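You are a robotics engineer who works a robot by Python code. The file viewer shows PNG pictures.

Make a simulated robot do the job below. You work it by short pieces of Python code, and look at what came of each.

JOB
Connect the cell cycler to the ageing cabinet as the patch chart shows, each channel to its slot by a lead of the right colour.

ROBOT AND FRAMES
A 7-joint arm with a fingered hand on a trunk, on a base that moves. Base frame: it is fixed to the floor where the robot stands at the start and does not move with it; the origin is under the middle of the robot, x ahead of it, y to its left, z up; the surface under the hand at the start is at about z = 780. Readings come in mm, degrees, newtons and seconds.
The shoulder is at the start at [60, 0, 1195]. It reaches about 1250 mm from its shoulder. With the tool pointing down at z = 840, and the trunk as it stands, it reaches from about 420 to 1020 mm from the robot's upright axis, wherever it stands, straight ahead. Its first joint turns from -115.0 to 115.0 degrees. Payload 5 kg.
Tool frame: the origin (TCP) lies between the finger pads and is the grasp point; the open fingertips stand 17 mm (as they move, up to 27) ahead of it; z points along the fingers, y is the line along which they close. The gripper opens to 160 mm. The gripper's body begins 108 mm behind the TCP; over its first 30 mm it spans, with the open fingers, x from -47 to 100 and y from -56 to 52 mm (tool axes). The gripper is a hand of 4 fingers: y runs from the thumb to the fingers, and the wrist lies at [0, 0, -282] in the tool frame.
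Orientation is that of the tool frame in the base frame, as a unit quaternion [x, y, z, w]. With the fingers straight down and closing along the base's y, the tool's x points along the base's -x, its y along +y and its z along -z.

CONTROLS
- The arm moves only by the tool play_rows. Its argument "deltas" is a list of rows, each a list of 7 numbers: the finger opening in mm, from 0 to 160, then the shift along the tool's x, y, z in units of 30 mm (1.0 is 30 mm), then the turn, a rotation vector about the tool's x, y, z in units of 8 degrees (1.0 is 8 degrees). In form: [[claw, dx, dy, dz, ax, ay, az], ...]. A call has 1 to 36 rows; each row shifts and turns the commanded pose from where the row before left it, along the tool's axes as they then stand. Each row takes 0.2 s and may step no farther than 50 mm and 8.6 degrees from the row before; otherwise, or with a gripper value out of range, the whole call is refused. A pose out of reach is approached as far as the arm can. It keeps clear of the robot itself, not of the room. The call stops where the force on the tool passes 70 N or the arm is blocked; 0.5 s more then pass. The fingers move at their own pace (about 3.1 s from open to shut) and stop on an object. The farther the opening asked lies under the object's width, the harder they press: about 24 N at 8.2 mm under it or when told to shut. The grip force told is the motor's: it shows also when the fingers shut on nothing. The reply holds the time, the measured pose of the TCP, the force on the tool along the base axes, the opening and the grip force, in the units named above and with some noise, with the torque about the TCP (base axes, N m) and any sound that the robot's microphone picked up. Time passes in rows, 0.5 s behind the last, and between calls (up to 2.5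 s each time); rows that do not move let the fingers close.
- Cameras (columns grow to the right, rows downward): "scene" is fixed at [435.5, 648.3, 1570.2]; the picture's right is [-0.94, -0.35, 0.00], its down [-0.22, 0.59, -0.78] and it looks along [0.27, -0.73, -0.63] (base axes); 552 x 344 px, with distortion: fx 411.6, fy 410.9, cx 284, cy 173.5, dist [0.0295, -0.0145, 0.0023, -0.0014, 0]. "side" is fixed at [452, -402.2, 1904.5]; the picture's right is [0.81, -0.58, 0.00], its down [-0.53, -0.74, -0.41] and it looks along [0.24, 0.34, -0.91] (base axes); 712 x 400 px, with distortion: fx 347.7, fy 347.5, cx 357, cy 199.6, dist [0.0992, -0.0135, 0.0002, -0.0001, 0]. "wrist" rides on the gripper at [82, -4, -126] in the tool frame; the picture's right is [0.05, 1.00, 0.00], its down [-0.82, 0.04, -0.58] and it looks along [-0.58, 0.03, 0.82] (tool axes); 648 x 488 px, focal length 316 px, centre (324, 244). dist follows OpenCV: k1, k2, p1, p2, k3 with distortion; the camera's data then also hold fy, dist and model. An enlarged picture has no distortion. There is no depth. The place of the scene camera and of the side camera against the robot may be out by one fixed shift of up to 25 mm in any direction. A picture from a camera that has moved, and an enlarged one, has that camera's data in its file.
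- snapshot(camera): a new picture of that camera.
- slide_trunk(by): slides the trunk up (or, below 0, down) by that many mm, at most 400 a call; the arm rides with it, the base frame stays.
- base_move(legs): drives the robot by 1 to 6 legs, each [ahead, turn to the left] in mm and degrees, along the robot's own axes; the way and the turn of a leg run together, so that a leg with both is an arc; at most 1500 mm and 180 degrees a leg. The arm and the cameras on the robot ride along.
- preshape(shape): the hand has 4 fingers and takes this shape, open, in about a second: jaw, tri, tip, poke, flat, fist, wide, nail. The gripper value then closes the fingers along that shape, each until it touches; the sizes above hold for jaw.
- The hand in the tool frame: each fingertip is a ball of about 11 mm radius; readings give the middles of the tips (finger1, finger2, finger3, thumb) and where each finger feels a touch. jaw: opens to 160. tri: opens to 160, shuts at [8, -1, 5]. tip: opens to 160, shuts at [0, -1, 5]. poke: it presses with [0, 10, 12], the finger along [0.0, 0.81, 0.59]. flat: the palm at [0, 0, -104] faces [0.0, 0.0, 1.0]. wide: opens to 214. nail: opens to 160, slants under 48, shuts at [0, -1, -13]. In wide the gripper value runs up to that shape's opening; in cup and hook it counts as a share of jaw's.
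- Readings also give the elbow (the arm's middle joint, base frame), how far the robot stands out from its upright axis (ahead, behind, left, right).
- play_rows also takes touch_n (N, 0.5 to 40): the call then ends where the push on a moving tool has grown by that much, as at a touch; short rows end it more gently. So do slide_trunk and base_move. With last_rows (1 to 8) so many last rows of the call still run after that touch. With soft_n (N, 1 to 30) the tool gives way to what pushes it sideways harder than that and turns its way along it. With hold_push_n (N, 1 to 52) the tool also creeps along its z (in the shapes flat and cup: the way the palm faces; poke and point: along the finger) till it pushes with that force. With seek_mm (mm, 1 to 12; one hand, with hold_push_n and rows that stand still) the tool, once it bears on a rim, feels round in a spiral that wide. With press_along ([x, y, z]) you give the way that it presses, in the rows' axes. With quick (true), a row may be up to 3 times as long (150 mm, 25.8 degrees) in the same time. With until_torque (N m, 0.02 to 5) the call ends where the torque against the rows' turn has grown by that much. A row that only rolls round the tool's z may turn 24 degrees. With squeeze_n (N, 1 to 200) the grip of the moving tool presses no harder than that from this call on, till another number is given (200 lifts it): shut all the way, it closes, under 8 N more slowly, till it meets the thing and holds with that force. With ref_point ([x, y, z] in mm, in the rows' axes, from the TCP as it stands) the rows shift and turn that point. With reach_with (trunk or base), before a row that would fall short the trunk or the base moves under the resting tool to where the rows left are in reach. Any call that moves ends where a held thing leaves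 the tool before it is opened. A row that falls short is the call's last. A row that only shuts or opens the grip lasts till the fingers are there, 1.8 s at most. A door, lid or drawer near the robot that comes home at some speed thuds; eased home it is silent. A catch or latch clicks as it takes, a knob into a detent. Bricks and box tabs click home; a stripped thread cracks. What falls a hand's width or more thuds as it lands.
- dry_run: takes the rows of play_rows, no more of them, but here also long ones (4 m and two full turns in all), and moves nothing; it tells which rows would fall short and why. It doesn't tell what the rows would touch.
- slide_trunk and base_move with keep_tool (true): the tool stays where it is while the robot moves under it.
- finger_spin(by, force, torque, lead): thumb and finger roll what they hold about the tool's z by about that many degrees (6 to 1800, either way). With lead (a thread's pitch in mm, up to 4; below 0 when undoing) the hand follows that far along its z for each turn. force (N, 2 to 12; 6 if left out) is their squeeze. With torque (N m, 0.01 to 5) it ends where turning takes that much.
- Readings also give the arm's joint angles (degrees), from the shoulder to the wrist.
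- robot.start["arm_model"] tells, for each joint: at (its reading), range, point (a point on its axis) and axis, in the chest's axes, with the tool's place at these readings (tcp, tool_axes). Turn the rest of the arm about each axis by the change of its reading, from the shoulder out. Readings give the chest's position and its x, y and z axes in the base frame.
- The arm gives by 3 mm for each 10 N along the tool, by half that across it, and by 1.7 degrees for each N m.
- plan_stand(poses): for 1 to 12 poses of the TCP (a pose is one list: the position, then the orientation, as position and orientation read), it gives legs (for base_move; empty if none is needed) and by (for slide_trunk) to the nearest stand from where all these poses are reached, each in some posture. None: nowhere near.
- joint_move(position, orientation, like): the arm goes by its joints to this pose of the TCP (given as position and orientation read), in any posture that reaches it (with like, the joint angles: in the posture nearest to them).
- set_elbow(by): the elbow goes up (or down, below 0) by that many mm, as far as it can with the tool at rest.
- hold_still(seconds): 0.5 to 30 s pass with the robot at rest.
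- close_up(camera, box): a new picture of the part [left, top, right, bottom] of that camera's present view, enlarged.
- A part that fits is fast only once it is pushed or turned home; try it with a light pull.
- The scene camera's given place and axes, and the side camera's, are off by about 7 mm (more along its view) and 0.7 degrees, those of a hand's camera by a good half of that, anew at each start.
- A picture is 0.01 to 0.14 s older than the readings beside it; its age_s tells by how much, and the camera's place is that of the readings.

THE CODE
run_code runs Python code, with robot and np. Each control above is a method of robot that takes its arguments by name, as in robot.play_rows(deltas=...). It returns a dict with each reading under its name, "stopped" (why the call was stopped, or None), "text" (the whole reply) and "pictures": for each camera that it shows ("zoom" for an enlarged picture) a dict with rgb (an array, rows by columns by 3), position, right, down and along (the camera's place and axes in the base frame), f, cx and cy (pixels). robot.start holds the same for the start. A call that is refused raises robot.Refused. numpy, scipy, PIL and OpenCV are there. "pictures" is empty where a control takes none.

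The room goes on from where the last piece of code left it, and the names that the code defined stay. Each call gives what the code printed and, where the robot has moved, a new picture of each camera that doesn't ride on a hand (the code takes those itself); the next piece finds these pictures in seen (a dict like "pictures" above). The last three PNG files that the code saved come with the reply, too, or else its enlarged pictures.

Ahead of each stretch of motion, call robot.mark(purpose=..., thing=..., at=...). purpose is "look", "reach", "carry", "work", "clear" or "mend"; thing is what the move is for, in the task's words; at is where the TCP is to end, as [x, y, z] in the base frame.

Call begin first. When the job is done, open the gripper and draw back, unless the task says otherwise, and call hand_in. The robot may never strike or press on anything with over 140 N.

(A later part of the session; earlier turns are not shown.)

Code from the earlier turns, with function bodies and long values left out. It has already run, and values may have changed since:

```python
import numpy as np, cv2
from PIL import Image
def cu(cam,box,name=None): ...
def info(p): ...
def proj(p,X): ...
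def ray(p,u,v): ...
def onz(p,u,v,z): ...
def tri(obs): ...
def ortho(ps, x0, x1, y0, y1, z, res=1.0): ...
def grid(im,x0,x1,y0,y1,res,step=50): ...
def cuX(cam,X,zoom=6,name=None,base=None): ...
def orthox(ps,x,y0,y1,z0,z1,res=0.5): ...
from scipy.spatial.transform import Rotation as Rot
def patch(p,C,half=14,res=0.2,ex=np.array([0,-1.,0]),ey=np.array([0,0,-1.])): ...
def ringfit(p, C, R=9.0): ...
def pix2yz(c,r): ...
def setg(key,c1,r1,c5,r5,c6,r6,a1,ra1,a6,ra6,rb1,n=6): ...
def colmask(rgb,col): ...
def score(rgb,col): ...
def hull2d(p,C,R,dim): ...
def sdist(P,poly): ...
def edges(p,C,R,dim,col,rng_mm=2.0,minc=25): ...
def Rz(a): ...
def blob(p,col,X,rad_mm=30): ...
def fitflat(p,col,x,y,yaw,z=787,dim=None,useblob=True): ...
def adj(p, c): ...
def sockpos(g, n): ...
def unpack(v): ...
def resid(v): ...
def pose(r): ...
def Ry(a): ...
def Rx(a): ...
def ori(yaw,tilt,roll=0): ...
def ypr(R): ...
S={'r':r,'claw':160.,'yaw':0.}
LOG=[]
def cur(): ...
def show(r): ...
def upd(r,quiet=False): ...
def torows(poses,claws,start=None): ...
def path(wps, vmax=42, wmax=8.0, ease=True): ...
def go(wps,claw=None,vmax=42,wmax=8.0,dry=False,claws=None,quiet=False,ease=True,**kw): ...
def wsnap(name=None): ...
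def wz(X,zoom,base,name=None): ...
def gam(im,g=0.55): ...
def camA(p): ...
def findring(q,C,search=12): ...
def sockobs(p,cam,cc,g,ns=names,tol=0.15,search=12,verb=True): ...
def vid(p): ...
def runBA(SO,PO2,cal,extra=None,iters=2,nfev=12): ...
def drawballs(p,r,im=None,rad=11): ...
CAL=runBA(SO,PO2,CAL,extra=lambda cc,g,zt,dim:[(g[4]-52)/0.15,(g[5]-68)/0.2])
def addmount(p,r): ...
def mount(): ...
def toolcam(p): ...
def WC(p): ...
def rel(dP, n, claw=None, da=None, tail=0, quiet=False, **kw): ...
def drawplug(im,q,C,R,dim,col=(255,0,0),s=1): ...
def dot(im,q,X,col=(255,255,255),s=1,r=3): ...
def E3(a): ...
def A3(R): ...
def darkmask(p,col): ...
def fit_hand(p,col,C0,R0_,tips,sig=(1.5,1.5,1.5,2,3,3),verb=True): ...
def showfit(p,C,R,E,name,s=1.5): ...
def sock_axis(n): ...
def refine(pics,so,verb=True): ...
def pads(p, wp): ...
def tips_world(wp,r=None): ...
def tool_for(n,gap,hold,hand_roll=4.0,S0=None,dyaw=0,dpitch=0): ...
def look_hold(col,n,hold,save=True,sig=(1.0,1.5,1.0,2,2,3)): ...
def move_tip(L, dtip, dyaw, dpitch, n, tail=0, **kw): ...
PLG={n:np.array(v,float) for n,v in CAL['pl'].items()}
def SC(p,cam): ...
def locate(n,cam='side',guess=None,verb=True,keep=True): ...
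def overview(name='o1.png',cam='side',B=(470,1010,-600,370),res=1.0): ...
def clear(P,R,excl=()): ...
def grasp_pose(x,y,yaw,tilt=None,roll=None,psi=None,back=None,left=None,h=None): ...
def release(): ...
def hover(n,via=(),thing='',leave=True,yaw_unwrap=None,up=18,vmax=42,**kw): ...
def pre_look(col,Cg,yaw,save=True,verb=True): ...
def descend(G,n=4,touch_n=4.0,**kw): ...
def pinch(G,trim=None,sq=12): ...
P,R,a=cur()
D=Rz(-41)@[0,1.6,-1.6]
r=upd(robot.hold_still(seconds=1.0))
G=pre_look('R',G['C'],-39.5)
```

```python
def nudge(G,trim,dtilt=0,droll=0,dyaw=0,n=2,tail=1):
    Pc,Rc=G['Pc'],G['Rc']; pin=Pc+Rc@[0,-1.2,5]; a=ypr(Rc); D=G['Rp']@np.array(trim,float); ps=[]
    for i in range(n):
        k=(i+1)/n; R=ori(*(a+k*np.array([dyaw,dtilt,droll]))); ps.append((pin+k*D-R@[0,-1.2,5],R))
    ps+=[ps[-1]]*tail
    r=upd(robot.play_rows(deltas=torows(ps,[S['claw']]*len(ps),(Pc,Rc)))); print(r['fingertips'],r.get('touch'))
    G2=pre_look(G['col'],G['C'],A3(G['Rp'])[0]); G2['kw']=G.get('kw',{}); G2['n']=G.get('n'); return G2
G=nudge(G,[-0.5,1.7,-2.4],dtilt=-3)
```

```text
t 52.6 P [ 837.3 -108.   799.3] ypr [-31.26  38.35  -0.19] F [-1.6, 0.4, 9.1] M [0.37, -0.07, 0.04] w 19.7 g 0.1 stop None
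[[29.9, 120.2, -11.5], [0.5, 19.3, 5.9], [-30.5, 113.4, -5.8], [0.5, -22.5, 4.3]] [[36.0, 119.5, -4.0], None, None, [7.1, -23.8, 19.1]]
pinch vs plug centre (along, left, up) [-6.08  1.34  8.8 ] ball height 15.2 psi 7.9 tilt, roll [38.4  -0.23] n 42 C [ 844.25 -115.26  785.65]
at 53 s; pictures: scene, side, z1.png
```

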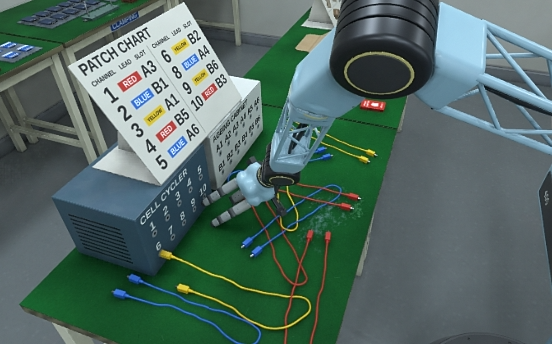

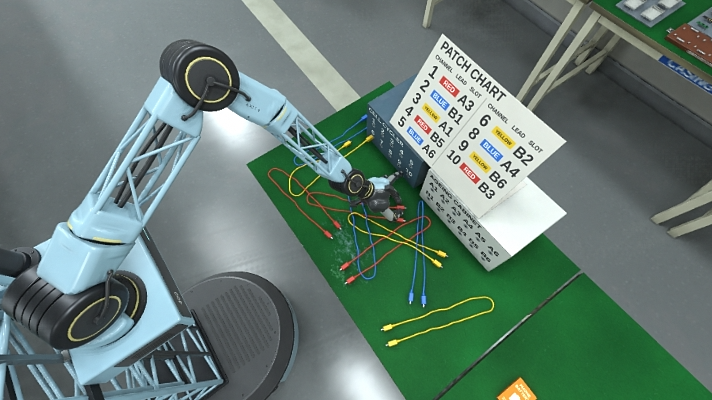

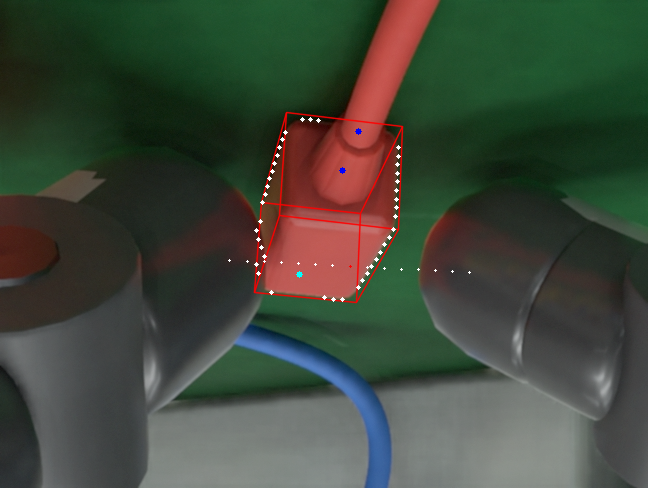

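```python
TILT,ROLL,PSI,BACK,LEFT,HB=45.,-0.5,6.,7.5,2.2,14.7
Pc,Rc=G['Pc'],G['Rc']; pin=Pc+Rc@[0,-1.2,5]; a=ypr(Rc); ps=[]
for dz,k in ((5,0),(9,0.2),(10,0.5),(10,0.8),(9,1)):
    R=ori(*(a+k*np.array([0,6.6,0.2]))); ps.append((pin+G['Rp']@[-1.2*k,0.6*k,dz]-R@[0,-1.2,5],R))
r=upd(robot.play_rows(deltas=torows(ps,[21]*len(ps),(Pc,Rc)))); print(r['fingertips'],r.get('touch'))
G=pre_look('R',G['C'],-39.2); G['kw']={'psi':8}; G['n']='R2a'
def descend(G,n=4,touch_n=None,extra=0.8,**kw):
    k=dict(G.get('kw',{})); k.update(kw); yaw=A3(G['Rp'])[0]
    Pg,ag=grasp_pose(G['C'][0],G['C'][1],yaw,**k); Pg[2]+=G['C'][2]-(CAL['zt']+6.35)-extra
    Pc,Rc=G['Pc'],G['Rc']; dR=Rot.from_matrix(ori(*ag)@Rc.T).as_rotvec(); D=Pg-Pc; ps=[]
    zs={1:[1],2:[.6,1],3:[.4,.8,1],4:[.2,.55,.85,1],5:[.15,.45,.75,.92,1]}[n]
    for z in zs:
        u=min(1,z/0.45) if n>2 else z
        ps.append((Pc+D*[u,u,z],Rot.from_rotvec(dR*u).as_matrix()@Rc))
    r=upd(robot.play_rows(deltas=torows(ps,[S['claw']]*len(ps),(Pc,Rc)),touch_n=12)); print('shift',D,'touch',r.get('touch'))
    G2=pre_look(G['col'],G['C'],yaw); G2['kw']=k; G2['n']=G.get('n'); return G2
if r['fingertips'][0][1]>121.5: G=descend(G,n=3)
```

```text
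t 54.0 P [ 836.4 -105.9  804.5] ypr [-31.16  44.61  -0.78] F [0.2, 0.2, -0.7] M [0.01, 0.03, -0.01] w 21.4 g 0.1 stop None
[[30.2, 124.4, -14.2], [-0.3, 20.5, 5.9], [-30.2, 123.5, -14.1], [-0.2, -23.4, 4.1]] None
pinch vs plug centre (along, left, up) [-6.88  1.91 14.48] ball height 20.8 psi 8.0 tilt, roll [44.54 -0.81] n 41 C [ 844.16 -115.99  785.83]
t 55.0 P [ 836.  -105.5  800. ] ypr [-31.39  45.31   0.15] F [-0.3, -1.2, 4.3] M [0.43, -0.16, -0.08] w 22.0 g 0.2 stop None
shift [-0.25  0.6  -6.92] touch [[35.9, 124.4, -9.1], None, None, None]
pinch vs plug centre (along, left, up) [-8.03  2.72  9.13] ball height 15.5 psi 7.3 tilt, roll [45.15  0.13] n 39 C [ 843.63 -115.7   785.95]
at 55 s; pictures: scene, side, z1.png
```

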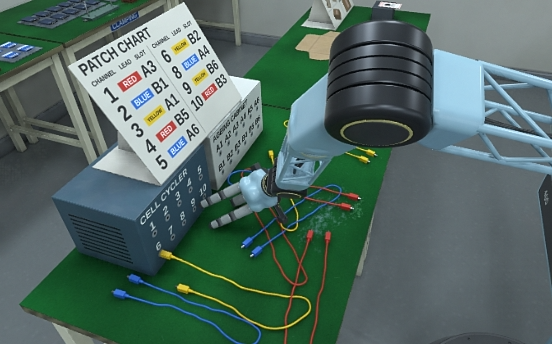

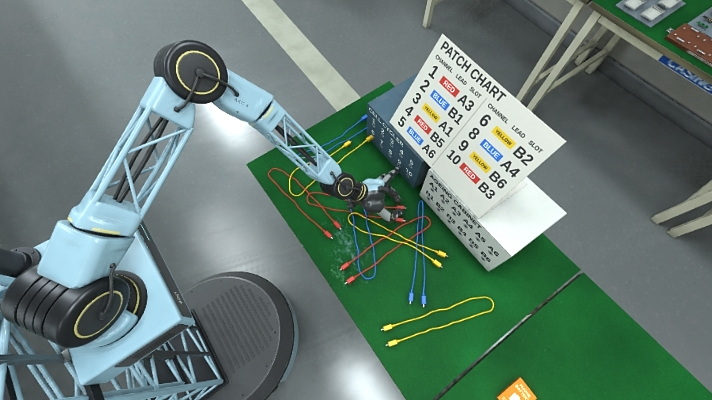

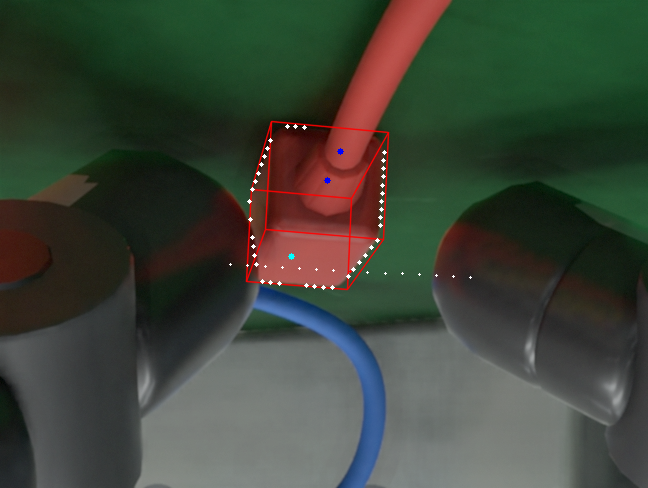

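```python
HOLD=pinch(G,trim=[0.3,-0.2,-1.5],sq=10)
```

```text
t 57.0 P [ 837.3 -104.9  799.7] ypr [-31.2   45.3    0.58] F [-0.6, -0.3, 7.5] M [0.54, -0.19, 0.06] w 8.5 g 10.5 stop None
[[29.2, 123.3, -14.5], [-0.4, 12.6, 6.2], [-29.7, 108.8, -3.1], [0.2, -17.2, 4.0]] [[36.2, 123.3, -8.0], [1.8, 4.1, 6.3], None, [3.0, -11.2, 10.5]]
fit [ 0.12 -1.45 -1.07  0.65 -0.33  6.42] n 21 med 0.06555304898153912
held: pinch vs plug [-7.44  1.84  8.56] plug ypr [-37.86  -0.64   3.89] psi 6.6
at 57 s; pictures: scene, side, z1.png
```

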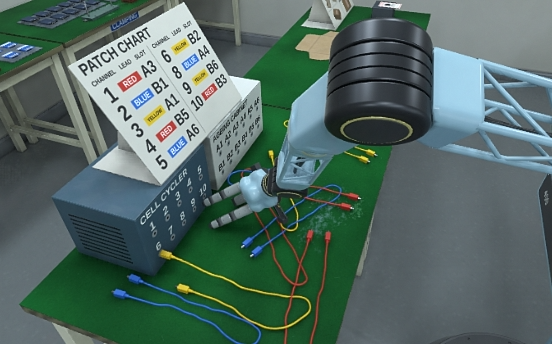

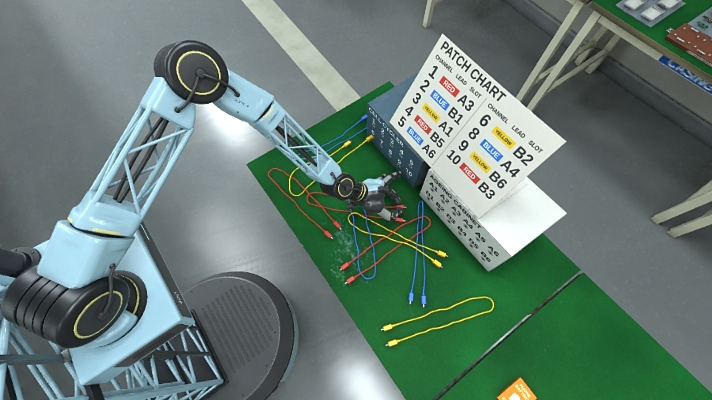

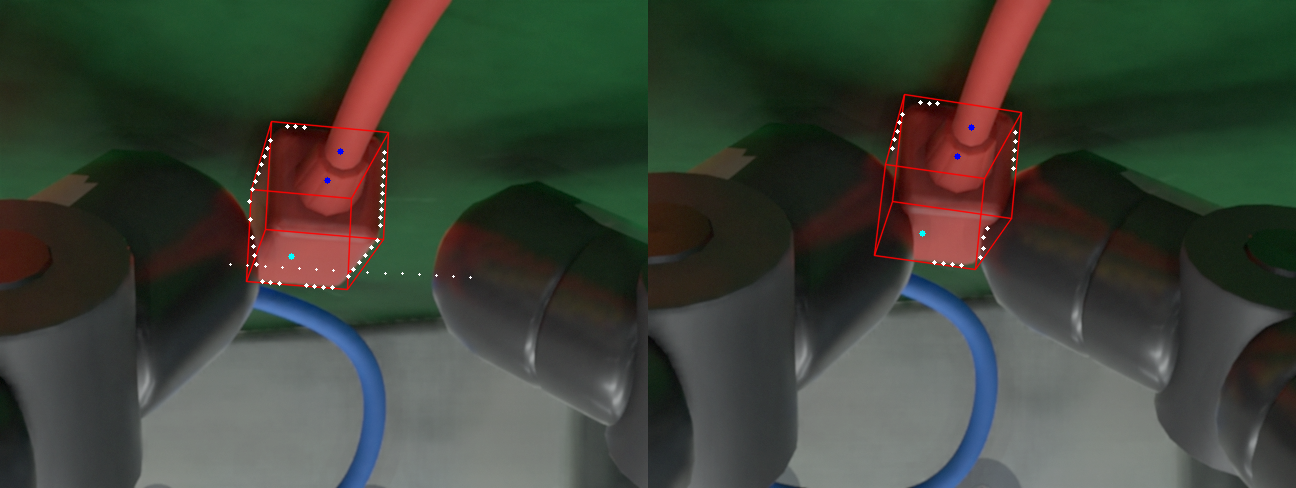

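```python
def cmd_est():
    r=S['r']; P,R=pose(r); F=np.array(r.get('mean force',r['ft_force']),float); M=np.array(r['ft_torque'],float)
    if np.linalg.norm(F)<1.8: F=0*F
    if np.linalg.norm(M)<0.1: M=0*M
    return P-R@((R.T@F)*[.15,.15,.3]),Rot.from_rotvec(-np.radians(1.7)*M).as_matrix()@R
def cur():
    P,R=cmd_est(); a=ypr(R); a[0]+=360*round((S['yaw']-a[0])/360); return P,R,a
def torows(poses,claws,start=None):
    P,R=cmd_est() if start is None else start; rows=[]
    for (p,Rn),c in zip(poses,claws):
        d=R.T@(p-P)/30; wv=np.degrees(Rot.from_matrix(R.T@Rn).as_rotvec())/8
        rows.append([float(c)]+[float(x) for x in d]+[float(x) for x in wv]); P,R=p,Rn
    return rows
def carry(sock,hold,col,thing,via=(),lift=22,vmax=36,wmax=7,gap=8,hand_roll=1.0,sq=14,back=30):
    Pt,Rt=tool_for(sock,gap,hold,hand_roll=hand_roll); at=ypr(Rt); P,R,a=cur()
    wps=[[*(P+[0,0,lift]),*a]]+[list(v) for v in via]+[[*(Pt+[-back,0,2]),*at],[*Pt,*at]]
    txt,nr=go(wps,dry=True,vmax=vmax,wmax=wmax)
    if not txt.startswith('every row'): print(txt); return None
    print('rows',nr,'target',Pt,at)
    robot.mark(purpose='carry',thing=thing,at=[float(x) for x in Pt])
    r=go(wps,vmax=vmax,wmax=wmax,squeeze_n=sq); print(r['fingertips'],r.get('touch'))
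    if r['stopped']: return None
    return look_hold(col,sock,hold)
L=carry('10',HOLD,'R','red lead, plug for channel 10',via=[[838,-80,832,-10,45,0]],vmax=22,wmax=6,back=24)
```

```text
rows 11 target [886.81 -41.12 834.99] [ 7.  44.6  1. ]
t 59.7 P [886.1 -43.2 830.8] ypr [ 6.74 44.22  1.35] F [-0.2, -0.6, -1.0] M [0.05, -0.03, -0.02] w 7.4 g 6.5 stop None
[[30.3, 93.1, 4.5], [-0.5, 13.7, 5.4], [-30.0, 94.2, 5.2], [0.2, -17.2, 4.0]] [None, [1.3, 6.3, 6.4], None, [0.8, -7.6, 7.1]]
refine [ 0.19  1.65  0.74 -0.06 -0.04 -0.04] n 4 rms 0.02563147680957586
['4', '5', '8', 'B1']
fit [-0.    0.9  -0.51  0.28 -0.11 -0.76] n 20 med 0.05295857222717936
tool(cam) [886.13 -43.12 831.4 ] [ 6.78 44.51  1.28] plug [897.16 -44.   818.68] [ 0.46 -0.01  3.8 ] in tool [ 1.15 -2.47 16.64] 
tip-socket [-8.72 -1.07 -4.06]
at 60 s; pictures: scene, side, z1.png, z2.png
```

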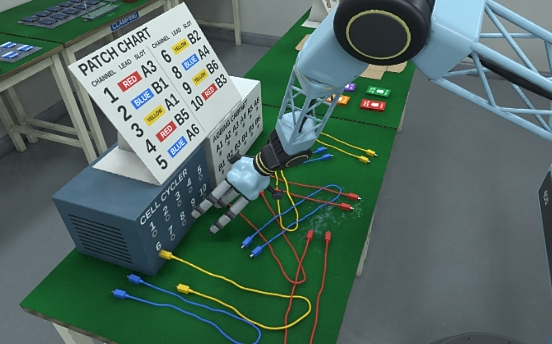

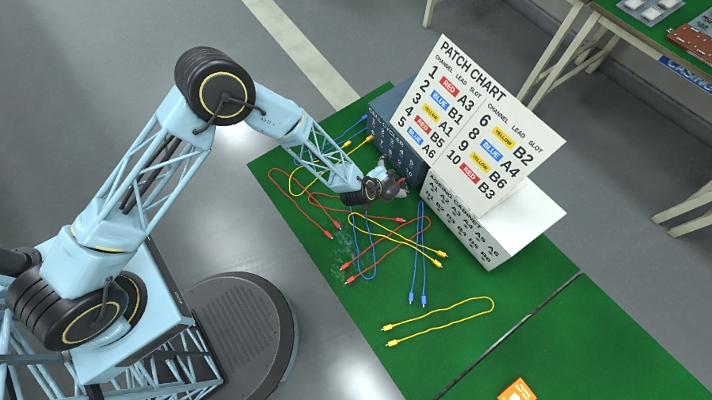

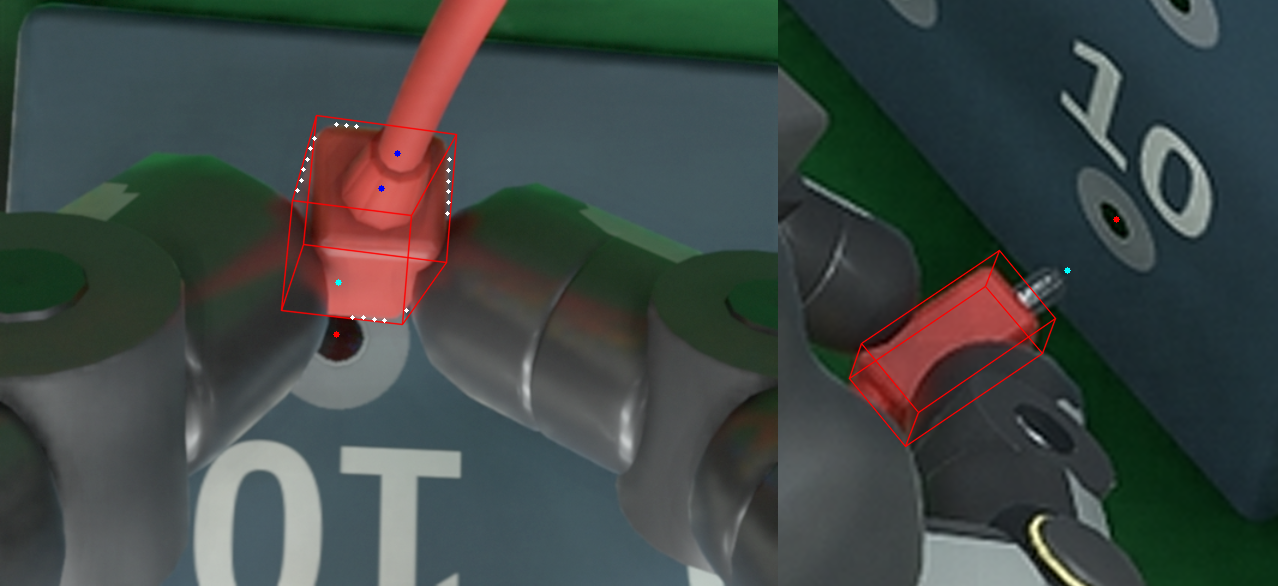

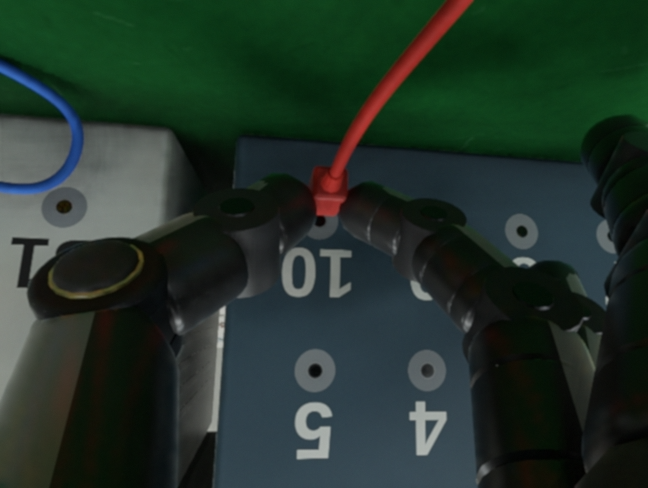

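```python
def heard(r):
    return [l for l in r['text'].split('\n') if l.startswith('heard')]
def insert(L,sock,thing,corr=(0,0),sq=18,to=16.0,fix_angle=True):
    S0=sockpos(CAL['g'],sock); Ax=Rz(sock_axis(sock)); Pc,Rc,tip=L['Pc'],L['Rc'],L['tip']; a=A3(L['Rp'])
    dy=np.clip(sock_axis(sock)-a[0],-4,4); dp=np.clip(-a[1],-4,4)
    if not fix_angle or abs(dy)<1: dy=0
    if not fix_angle or abs(dp)<1: dp=0
    e=Ax.T@(tip-S0); tgt=np.array([corr[0],corr[1]+0.2]); 
    robot.mark(purpose='work',thing=thing,at=[float(x) for x in Pc+S0-tip+[11,0,0]])
    xs=[e[0]+(-3-e[0])*k for k in (0.3,0.65,1)]+[-1.5,0.5,2.5,4.5]; ks=[0.45,0.85,1,1,1,1,1]; ps=[]
    for x,k in zip(xs,ks):
        Q=E3([dy*k,dp*k,0]); t=S0+Ax@np.array([x,*(e[1:]+(tgt-e[1:])*k)]); ps.append((t+Q@(Pc-tip),Q@Rc))
    r=upd(robot.play_rows(deltas=torows(ps,[0]*len(ps),(Pc,Rc)),touch_n=4.5,squeeze_n=sq)); print(heard(r),r.get('touch'))
    if r['stopped'] or r['ft_force'][0]<-3: return False
    return press(sock,to-4.5)
def axial(sock,d,n,tail=0,**kw):
    P,R=pose(S['r']); ax=Rz(sock_axis(sock))[:,0]; ps=[(P+ax*d*(i+1)/n,R) for i in range(n)]; ps+=[ps[-1]]*tail
    r=upd(robot.play_rows(deltas=torows(ps,[S['claw']]*len(ps),(P,R)),**kw)); print(heard(r),r.get('mean force'),r.get('touch')); return r
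def press(sock,d):
    r=axial(sock,d,max(int(round(d/2.3)),1),touch_n=16); return bool(heard(r))
ok=insert(L,'10','red plug into channel 10'); print(ok)
L2=look_hold('R','10',L['hold'])
```

```text
t 61.7 P [899.2 -40.8 835.5] ypr [ 6.7  44.46  1.23] F [0.4, 0.2, 0.0] M [-0.01, -0.01, 0.04] w 0.0 g 5.6 stop stopped in row 7: the held thing left the tool; the commanded pose is now the measured one
[] None
False
refine [-0.18  1.23 -0.32 -0.06 -0.03  0.04] n 4 rms 0.028794800452356904
['4', '5', '8', 'B1']
numpy/_core/fromnumeric.py:3860: RuntimeWarning: Mean of empty slice.
  return _methods._mean(a, axis=axis, dtype=dtype,
numpy/_core/_methods.py:144: RuntimeWarning: invalid value encountered in scalar divide
  ret = ret.dtype.type(ret / rcount)
fit [0. 0. 0. 0. 0. 0.] n 0 med nan
tool(cam) [899.96 -41.38 835.86] [ 6.78 44.47  1.27] plug [910.97 -42.27 823.13] [0.45 0.04 3.79] in tool [ 1.15 -2.47 16.64] 
tip-socket [5.09 0.66 0.38]
at 62 s; pictures: scene, side, z1.png, z2.png
```

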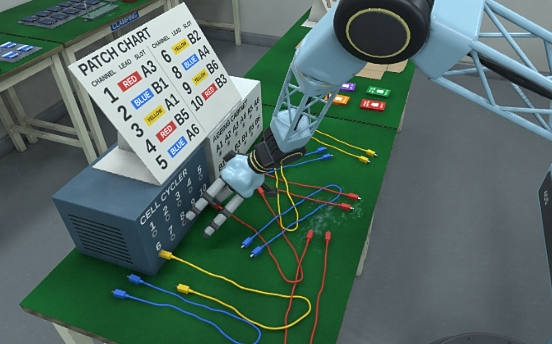

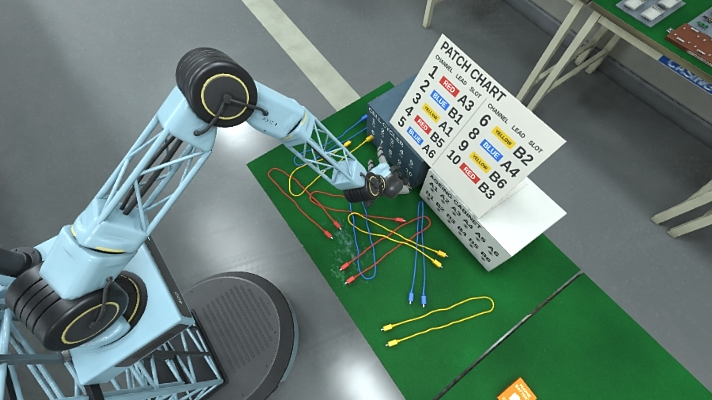

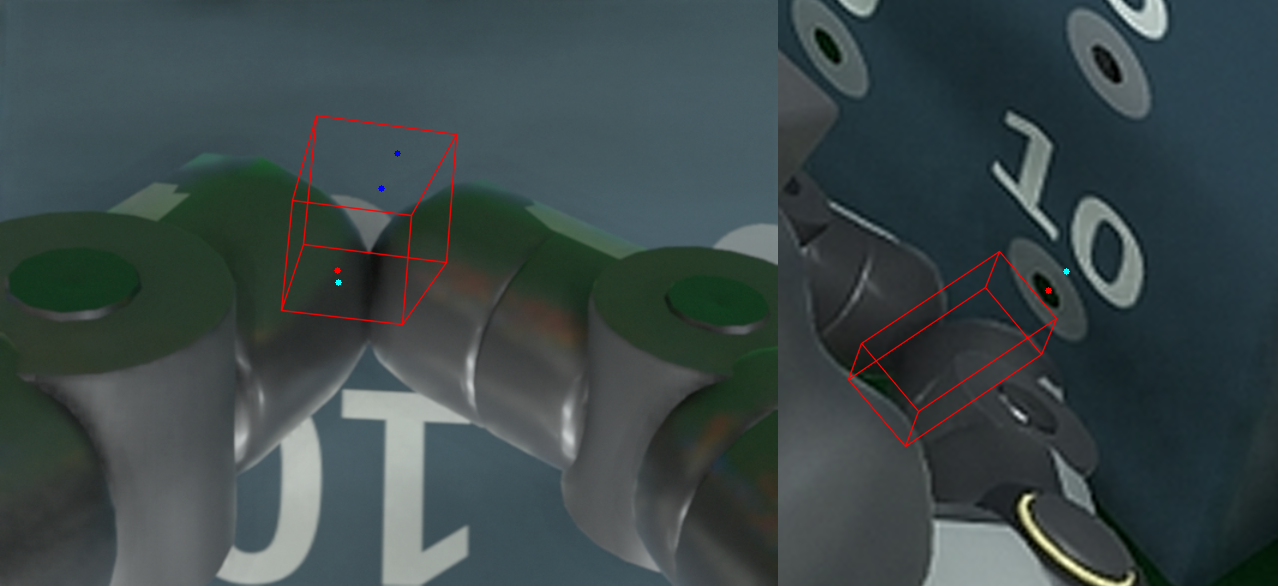

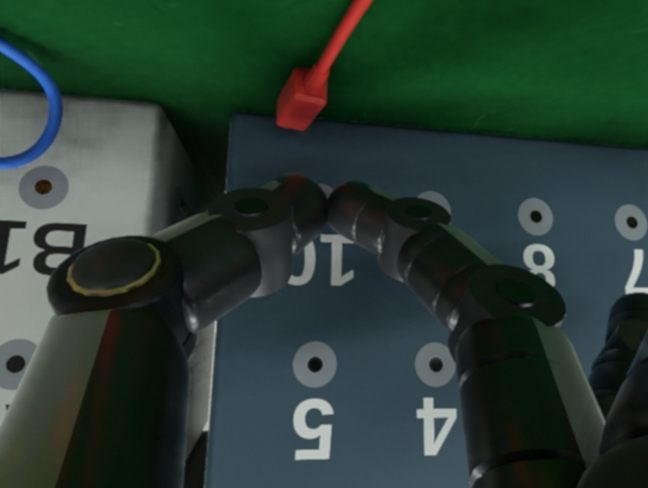

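```python
wp=L2['wp']; a=wz([897,-54,788],4,wp)
res_=fitflat(WC(a),'R',897,-54,0,z=CAL['zt']+6.35,dim=CAL['dim']); print(res_[0],res_[2])
q=res_[0]; im1=showfit(a,np.array([q[0],q[1],CAL['zt']+6.35]),Rz(q[2]),res_[1],None,s=1)
p=cuX('scene',[890,-54,790],6,base=SC(robot.start['pictures']['scene'],'scene'))
Image.fromarray(im1).save('z1.png'); Image.fromarray(cv2.resize(p['rgb'],None,fx=2,fy=2)).save('z2.png')
overview()
for l in LOG: print(l['clock'],l['grip_width'],l['grasp_force'],l['fingertips'],l.get('touch'))
```

```text
[904.41 -53.83 -11.9 ] 0.10421697258793622
4.4 26.3 0.0 [[30.1, 124.6, -14.7], [-0.7, 23.4, -10.9], [-30.8, 124.5, -15.6], [0.1, -26.1, -13.5]] None
5.3 158.8 0.0 [[30.1, 124.6, -14.7], [0.1, 88.3, 6.0], [-30.8, 124.5, -15.6], [-0.2, -87.4, 5.5]] None
8.2 28.0 0.0 [[29.7, 124.2, -13.2], [0.2, 19.5, 4.4], [-29.5, 124.6, -13.6], [-0.6, -28.4, 4.0]] None
8.7 25.9 0.0 [[29.4, 122.1, -11.4], [0.3, 24.0, 6.4], [-30.7, 122.8, -12.4], [-0.3, -25.6, 3.7]] None
10.7 20.3 0.0 [[30.8, 124.8, -13.9], [0.6, 20.3, 5.3], [-30.1, 124.9, -13.6], [0.8, -22.7, 3.8]] None
12.0 20.7 0.0 [[30.8, 124.8, -13.9], [0.6, 20.3, 5.3], [-30.1, 124.9, -13.6], [0.8, -22.7, 3.8]] [None, None, None, [8.1, -26.0, 19.4]]
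12.7 21.5 0.1 [[30.8, 124.8, -13.9], [0.6, 20.3, 5.3], [-30.1, 124.9, -13.6], [-0.2, -24.5, 3.6]] [None, None, None, [7.3, -26.8, 19.1]]
14.4 6.8 24.1 [[30.4, 112.3, -4.5], [0.1, 11.2, 5.2], [-29.5, 105.6, -0.2], [-0.4, -16.7, 4.0]] [None, [1.8, 4.9, 7.5], None, [2.6, -7.9, 6.7]]
15.8 7.6 10.6 [[29.4, 95.1, 3.6], [0.1, 11.2, 5.2], [-29.7, 94.2, 4.6], [-0.7, -17.4, 4.0]] [None, [2.2, 5.4, 8.2], None, [1.7, -8.1, 8.1]]
16.8 7.6 10.7 [[30.6, 93.5, 5.4], [0.1, 11.2, 5.2], [-29.7, 94.2, 4.6], [-0.7, -17.4, 4.0]] [None, [2.1, 5.3, 8.2], None, [1.4, -8.0, 8.4]]
18.5 7.8 5.0 [[30.6, 101.6, 1.4], [0.1, 11.2, 5.2], [-29.9, 101.5, 0.7], [-0.7, -17.4, 4.0]] [None, [2.3, 4.8, 9.4], None, [1.7, -8.9, 7.6]]
19.6 6.3 4.6 [[30.1, 98.9, 2.2], [0.1, 11.2, 5.2], [-29.6, 100.7, 2.5], [-0.7, -17.4, 4.0]] [None, [3.4, 4.2, 8.7], None, [1.9, -9.2, 7.6]]
20.8 0.1 6.5 [[30.4, 122.4, -14.7], [0.0, 7.4, 7.1], [-30.2, 123.5, -14.1], [0.0, -12.9, 5.0]] None
22.8 21.3 0.0 [[30.2, 124.9, -14.5], [0.3, 20.7, 6.0], [-30.4, 124.8, -15.4], [-0.3, -22.2, 3.4]] None
24.6 20.0 0.0 [[30.2, 124.9, -14.5], [0.3, 20.7, 6.0], [-30.4, 124.8, -15.4], [-0.3, -22.2, 3.4]] [None, None, None, [8.2, -26.0, 19.0]]
25.4 20.0 0.1 [[30.2, 124.9, -14.5], [0.3, 20.7, 6.0], [-30.4, 124.8, -15.4], [1.0, -21.2, 3.8]] [None, None, None, [7.5, -25.2, 18.7]]
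26.9 8.0 8.4 [[30.2, 120.1, -11.1], [-0.3, 12.0, 6.6], [-29.6, 112.3, -5.0], [0.0, -18.4, 4.0]] [[37.0, 119.9, -4.0], [2.4, 4.1, 7.3], None, [4.7, -15.7, 14.7]]
28.2 21.9 0.1 [[29.7, 122.2, -12.9], [0.5, 19.8, 6.2], [-29.3, 118.8, -10.2], [0.2, -24.3, 4.2]] [[36.2, 123.0, -6.9], None, None, None]
29.5 21.1 0.1 [[30.8, 125.9, -15.5], [-0.1, 20.9, 6.2], [-30.5, 123.4, -13.1], [0.2, -24.3, 4.2]] [[35.5, 126.6, -9.6], None, None, None]
30.1 21.1 0.1 [[30.8, 125.9, -15.5], [-0.1, 20.9, 6.2], [-30.5, 123.4, -13.1], [0.2, -24.3, 4.2]] [[35.6, 125.9, -10.1], None, None, None]
31.2 10.0 9.2 [[29.8, 124.7, -15.1], [-0.7, 14.6, 6.6], [-30.1, 117.5, -7.6], [-0.6, -16.8, 4.5]] [[36.0, 125.8, -9.1], [1.6, 7.3, 5.4], None, [1.5, -6.1, 5.9]]
33.0 11.5 3.7 [[29.9, 103.6, 0.1], [-0.5, 16.7, 6.1], [-30.0, 112.8, -4.7], [0.6, -16.2, 4.1]] [None, [2.5, 7.1, 5.9], None, [1.4, -6.0, 5.8]]
34.2 9.8 11.3 [[30.3, 95.1, 3.7], [-0.1, 14.8, 6.1], [-29.8, 104.5, 0.0], [0.6, -16.2, 4.1]] [None, [1.4, 7.4, 6.7], None, [1.1, -5.5, 6.4]]
36.4 9.9 23.8 [[30.3, 95.1, 3.7], [0.6, 14.6, 4.4], [-30.2, 99.9, 3.6], [-0.5, -14.8, 2.6]] [None, [0.9, 7.5, 7.0], None, [2.2, -6.4, 5.4]]
38.6 10.6 24.6 [[29.8, 94.1, 4.7], [0.6, 14.6, 4.4], [-30.2, 94.4, 3.7], [-0.6, -13.7, 3.2]] [None, [1.8, 6.8, 7.7], None, [2.1, -4.9, 4.7]]
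40.0 9.6 10.8 [[29.9, 93.2, 5.4], [-0.3, 15.6, 4.9], [-29.7, 94.2, 4.7], [0.3, -15.9, 4.2]] [None, [2.3, 7.3, 6.9], None, [1.6, -5.0, 5.9]]
41.1 8.8 23.7 [[30.3, 94.8, 5.1], [0.8, 14.0, 5.0], [-30.2, 94.1, 4.5], [0.3, -15.9, 4.2]] [None, [1.5, 7.0, 8.0], None, [1.9, -6.4, 6.1]]
43.1 23.1 0.1 [[29.4, 122.0, -12.8], [-0.1, 21.4, 6.9], [-30.9, 123.0, -13.2], [-0.3, -22.6, 3.5]] None
45.8 23.1 0.0 [[30.0, 123.7, -14.5], [-0.1, 21.4, 6.9], [-30.2, 123.4, -15.6], [-0.3, -22.6, 3.5]] None
47.4 23.1 0.1 [[30.1, 125.3, -14.8], [-0.1, 21.4, 6.9], [-30.2, 123.4, -15.6], [-0.3, -22.6, 3.5]] [[36.0, 124.6, -7.5], None, None, None]
49.3 10.5 12.1 [[30.2, 119.6, -11.2], [1.2, 13.1, 5.2], [-30.5, 113.4, -5.8], [-0.4, -15.9, 4.6]] [[36.2, 120.5, -3.9], [2.5, 6.6, 8.1], None, [1.6, -7.3, 6.5]]
50.8 19.7 0.2 [[29.3, 120.3, -12.9], [0.5, 19.3, 5.9], [-30.5, 113.4, -5.8], [0.5, -22.5, 4.3]] [[36.1, 120.5, -5.9], None, None, None]
51.8 19.6 0.1 [[29.9, 120.2, -11.5], [0.5, 19.3, 5.9], [-30.5, 113.4, -5.8], [0.5, -22.5, 4.3]] [[36.0, 120.2, -4.8], None, None, None]
52.6 19.7 0.1 [[29.9, 120.2, -11.5], [0.5, 19.3, 5.9], [-30.5, 113.4, -5.8], [0.5, -22.5, 4.3]] [[36.0, 119.5, -4.0], None, None, [7.1, -23.8, 19.1]]
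54.0 21.4 0.1 [[30.2, 124.4, -14.2], [-0.3, 20.5, 5.9], [-30.2, 123.5, -14.1], [-0.2, -23.4, 4.1]] None
55.0 22.0 0.2 [[30.2, 125.2, -15.0], [0.2, 21.0, 6.0], [-30.1, 125.4, -15.4], [-0.2, -23.4, 4.1]] [[35.9, 124.4, -9.1], None, None, None]
57.0 8.5 10.5 [[29.2, 123.3, -14.5], [-0.4, 12.6, 6.2], [-29.7, 108.8, -3.1], [0.2, -17.2, 4.0]] [[36.2, 123.3, -8.0], [1.8, 4.1, 6.3], None, [3.0, -11.2, 10.5]]
59.7 7.4 6.5 [[30.3, 93.1, 4.5], [-0.5, 13.7, 5.4], [-30.0, 94.2, 5.2], [0.2, -17.2, 4.0]] [None, [1.3, 6.3, 6.4], None, [0.8, -7.6, 7.1]]
61.7 0.0 5.6 [[30.4, 122.8, -13.3], [-0.8, 8.0, 6.9], [-30.1, 123.1, -14.2], [-0.3, -12.3, 5.3]] None
at 62 s; pictures: z1.png, z2.png, o1.png
```

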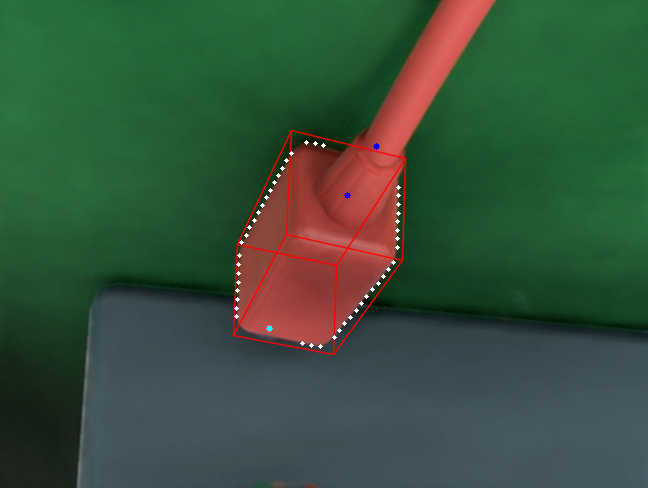

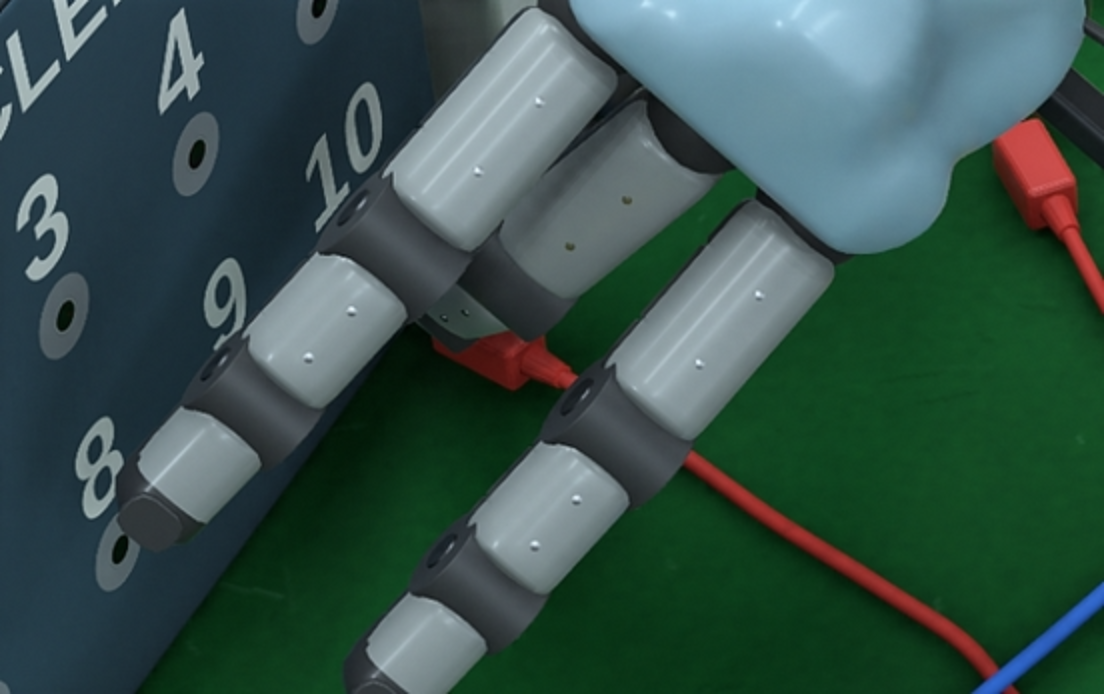

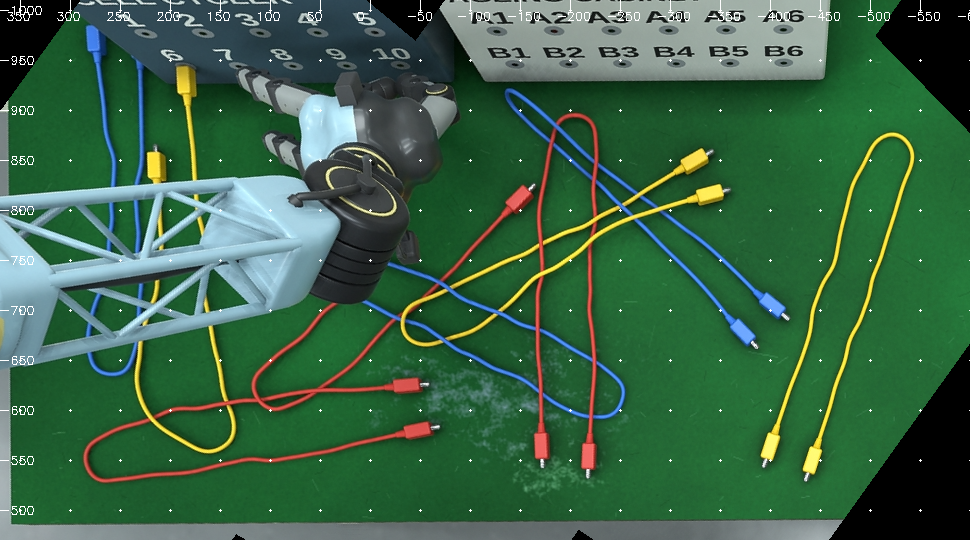

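```python
PLG['R2a']=q.copy(); TILT,ROLL,PSI,BACK,LEFT,HB=45.,-1.2,5.,7.5,2.2,14.9
Pg,ag=grasp_pose(*q,psi=10); print(Pg,ag,clear(Pg,ori(*ag),['R2a']))
Pc,Rc=L2['Pc'],L2['Rc']; off=pose(S['r'])[0]-Pc
robot.mark(purpose='mend',thing='red lead, plug for channel 10',at=[float(x) for x in Pg])
r=go([[*(Pg+off+[-3,0,15]),*ag]],claw=21,vmax=8,wmax=3)
G=pre_look('R',[q[0],q[1],CAL['zt']+6.35],q[2]); G['kw']={'psi':10}; G['n']='R2a'
G=descend(G,n=4,extra=1.8)
```

```text
[894.03 -48.74 799.55] [-1.9 45.  -1.2] [(np.float64(7.1), 'cycler', 7), (np.float64(40.8), 'cabinet', 0), (np.float64(44.5), 'Bl2a', 12)]
t 63.1 P [889.9 -49.9 815.5] ypr [-1.63 45.19 -0.94] F [0.0, 0.4, -0.2] M [0.0, 0.01, -0.01] w 21.3 g 0.0 stop None
pinch vs plug centre (along, left, up) [-14.16   0.64  23.82] ball height 30.2 psi 11.5 tilt, roll [44.98 -0.87] n 43 C [905.61 -54.02 785.25]
t 64.6 P [897.4 -49.  799.6] ypr [-3.2  44.83 -0.54] F [-0.3, -2.5, 5.2] M [0.7, 0.14, 0.05] w 21.4 g 0.1 stop None
shift [  6.96   0.21 -17.04] touch [[36.2, 125.8, -9.5], None, None, None]
pinch vs plug centre (along, left, up) [-7.53  1.53  9.42] ball height 15.8 psi 10.4 tilt, roll [44.69 -0.5 ] n 38 C [907.37 -54.54 785.89]
at 65 s; pictures: scene, side, z1.png
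```

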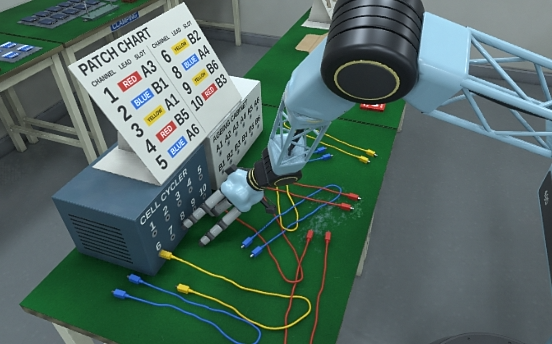

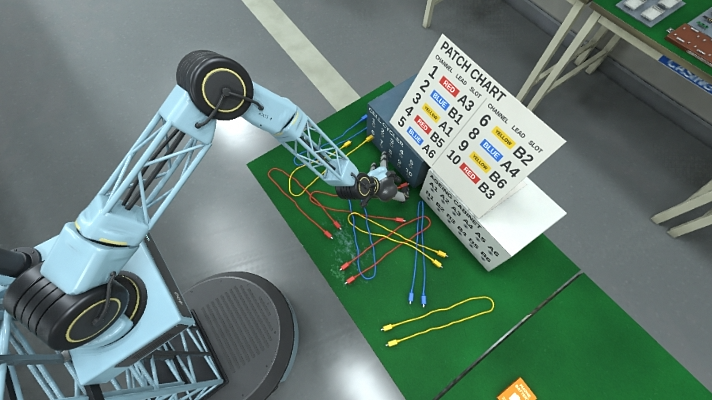

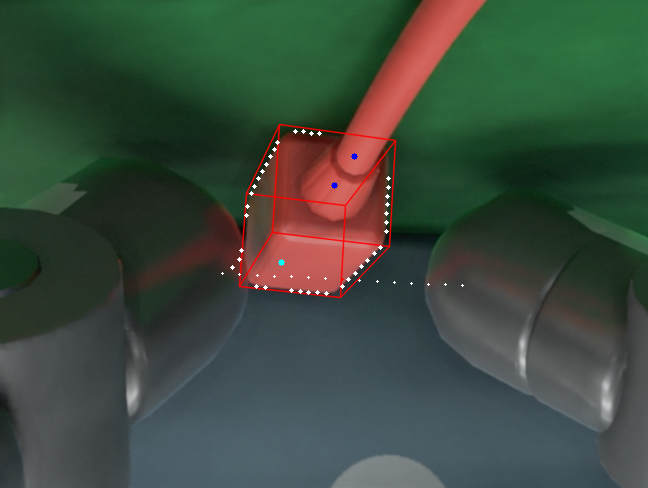

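```python
def held_look(col,h,verb=True,sig=(1,1.5,1,3,1.5,6),recentre=True):
    wp=wsnap(); Pc,Rc=toolcam(wp); a1=wz(Pc+Rc@[0,0,8],4,wp)
    if recentre:
        c=h[0]+h[1][:,0]*(-7.0); h=(h[0]+[0,-1.3-c[1],0],h[1])
    C,Rp,E=fit_hand(a1,col,Pc+Rc@h[0],Rc@h[1],tips_world(wp),sig=sig,verb=False)
    d=Rp.T@(Pc+Rc@[0,-1.2,5]-C); rel_=(ypr(Rc)[2]-A3(Rp)[2]); s=np.sin(np.radians(rel_))
    ot,of=d[2]-6.35-6.75*s,d[2]-6.35+6.75*s
    if verb: print('held: pinch vs plug',d,'plug ypr',A3(Rp),'psi',round((ypr(Rc)[0]-A3(Rp)[0]+180)%360-180,1),'edge offsets thumb/finger %.2f %.2f'%(ot,of),'n',len(E))
    return dict(hold=(Rc.T@(C-Pc),Rc.T@Rp),im=showfit(a1,C,Rp,E,None,s=1),raw=gam(a1['rgb'],.7),C=C,Rp=Rp,Pc=Pc,Rc=Rc,col=col,off=(ot,of),d=d)
G=nudge(G,[0,0.6,-2.0],droll=-0.3,n=1)
r=upd(robot.play_rows(deltas=[[0,0,0,0,0,0,0]],squeeze_n=2.5)); S['claw']=0; print(r['fingertips'],r.get('touch'))
H=held_look('R',G['hold'])
Image.fromarray(np.hstack([G['im'],H['im']])).save('z1.png')
```

```text
t 65.3 P [897.3 -48.7 799.6] ypr [-3.13 44.67 -0.08] F [-0.8, -3.8, 10.2] M [0.89, 0.22, 0.24] w 21.7 g 0.1 stop None
[[30.0, 125.0, -15.0], [0.4, 20.4, 5.3], [-29.8, 123.4, -13.8], [0.0, -22.8, 4.1]] [[36.2, 125.0, -10.0], None, None, [8.4, -25.9, 19.2]]
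pinch vs plug centre (along, left, up) [-7.92  1.65  8.38] ball height 14.7 psi 11.2 tilt, roll [44.72 -0.12] n 39 C [907.65 -54.19 785.33]
t 66.6 P [897.8 -48.3 799. ] ypr [-3.13 44.67 -0.08] F [-1.4, -3.0, 9.5] M [0.95, 0.24, 0.21] w 10.4 g 2.0 stop None
[[30.0, 125.0, -15.0], [0.5, 13.1, 6.0], [-30.0, 118.8, -9.4], [0.2, -20.1, 4.0]] [[36.8, 125.2, -9.3], [2.2, 4.4, 5.2], None, [4.7, -15.7, 11.2]]
held: pinch vs plug [-7.79  2.03  8.61] plug ypr [-12.19  -0.68   2.66] psi 9.2 edge offsets thumb/finger 2.57 1.95 n 22
at 67 s; pictures: scene, side, z1.png
```

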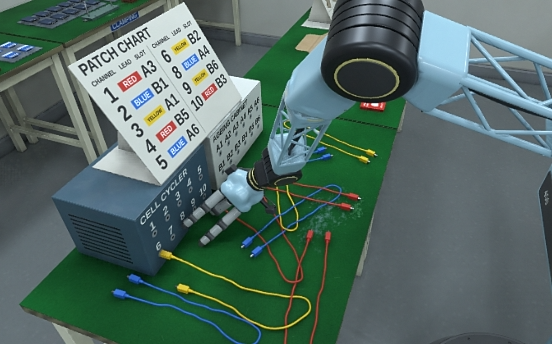

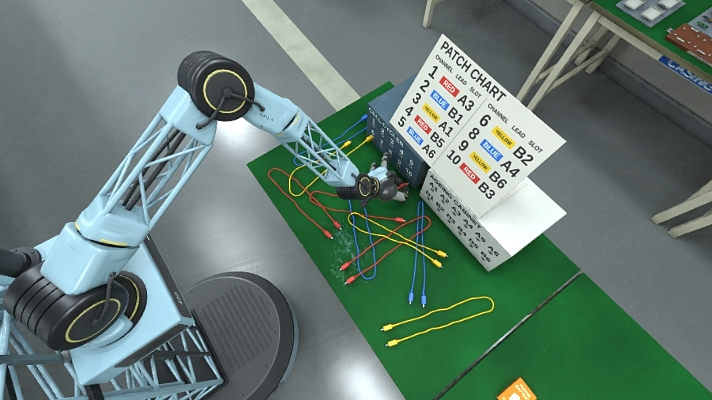

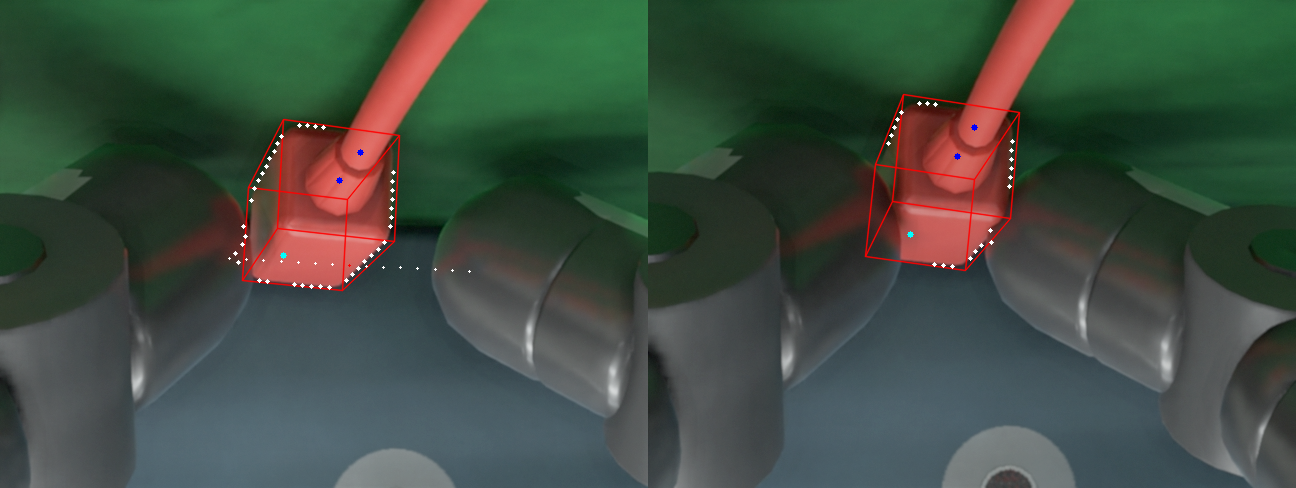

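```python
def shift(H,D,n=2,tail=0,droll=0,**kw):
    Pc,Rc=H['Pc'],H['Rc']; yaw=ypr(Rc)[0]; D=Rz(yaw)@np.array(D,float); a=ypr(Rc); pin=Pc+Rc@[0,-1.2,5]; ps=[]
    for i in range(n):
        k=(i+1)/n; R=ori(*(a+[0,0,droll*k])); ps.append((pin+k*D-R@[0,-1.2,5],R))
    ps+=[ps[-1]]*tail
    r=upd(robot.play_rows(deltas=torows(ps,[S['claw']]*len(ps),(Pc,Rc)),**kw)); print(r['fingertips'],r.get('touch')); return r
shift(H,[0,3.5,0.3],n=3)
H2=held_look('R',H['hold'],recentre=False)
Image.fromarray(np.hstack([H['raw'],H2['raw']])).save('z1.png')
```

```text
t 67.6 P [896.6 -44.4 800. ] ypr [-2.79 44.66  0.15] F [-2.0, -1.7, 8.9] M [1.09, 0.28, 0.37] w 8.8 g 3.1 stop None
[[29.6, 120.4, -12.4], [0.5, 13.1, 6.0], [-29.7, 113.0, -5.7], [-1.1, -18.8, 4.3]] [[36.0, 120.2, -6.9], [1.2, 5.2, 6.1], None, [1.6, -8.9, 8.0]]
held: pinch vs plug [-7.93  1.75  8.74] plug ypr [-12.14  -0.42   2.66] psi 9.4 edge offsets thumb/finger 2.67 2.10 n 21
at 68 s; pictures: scene, side, z1.png
```

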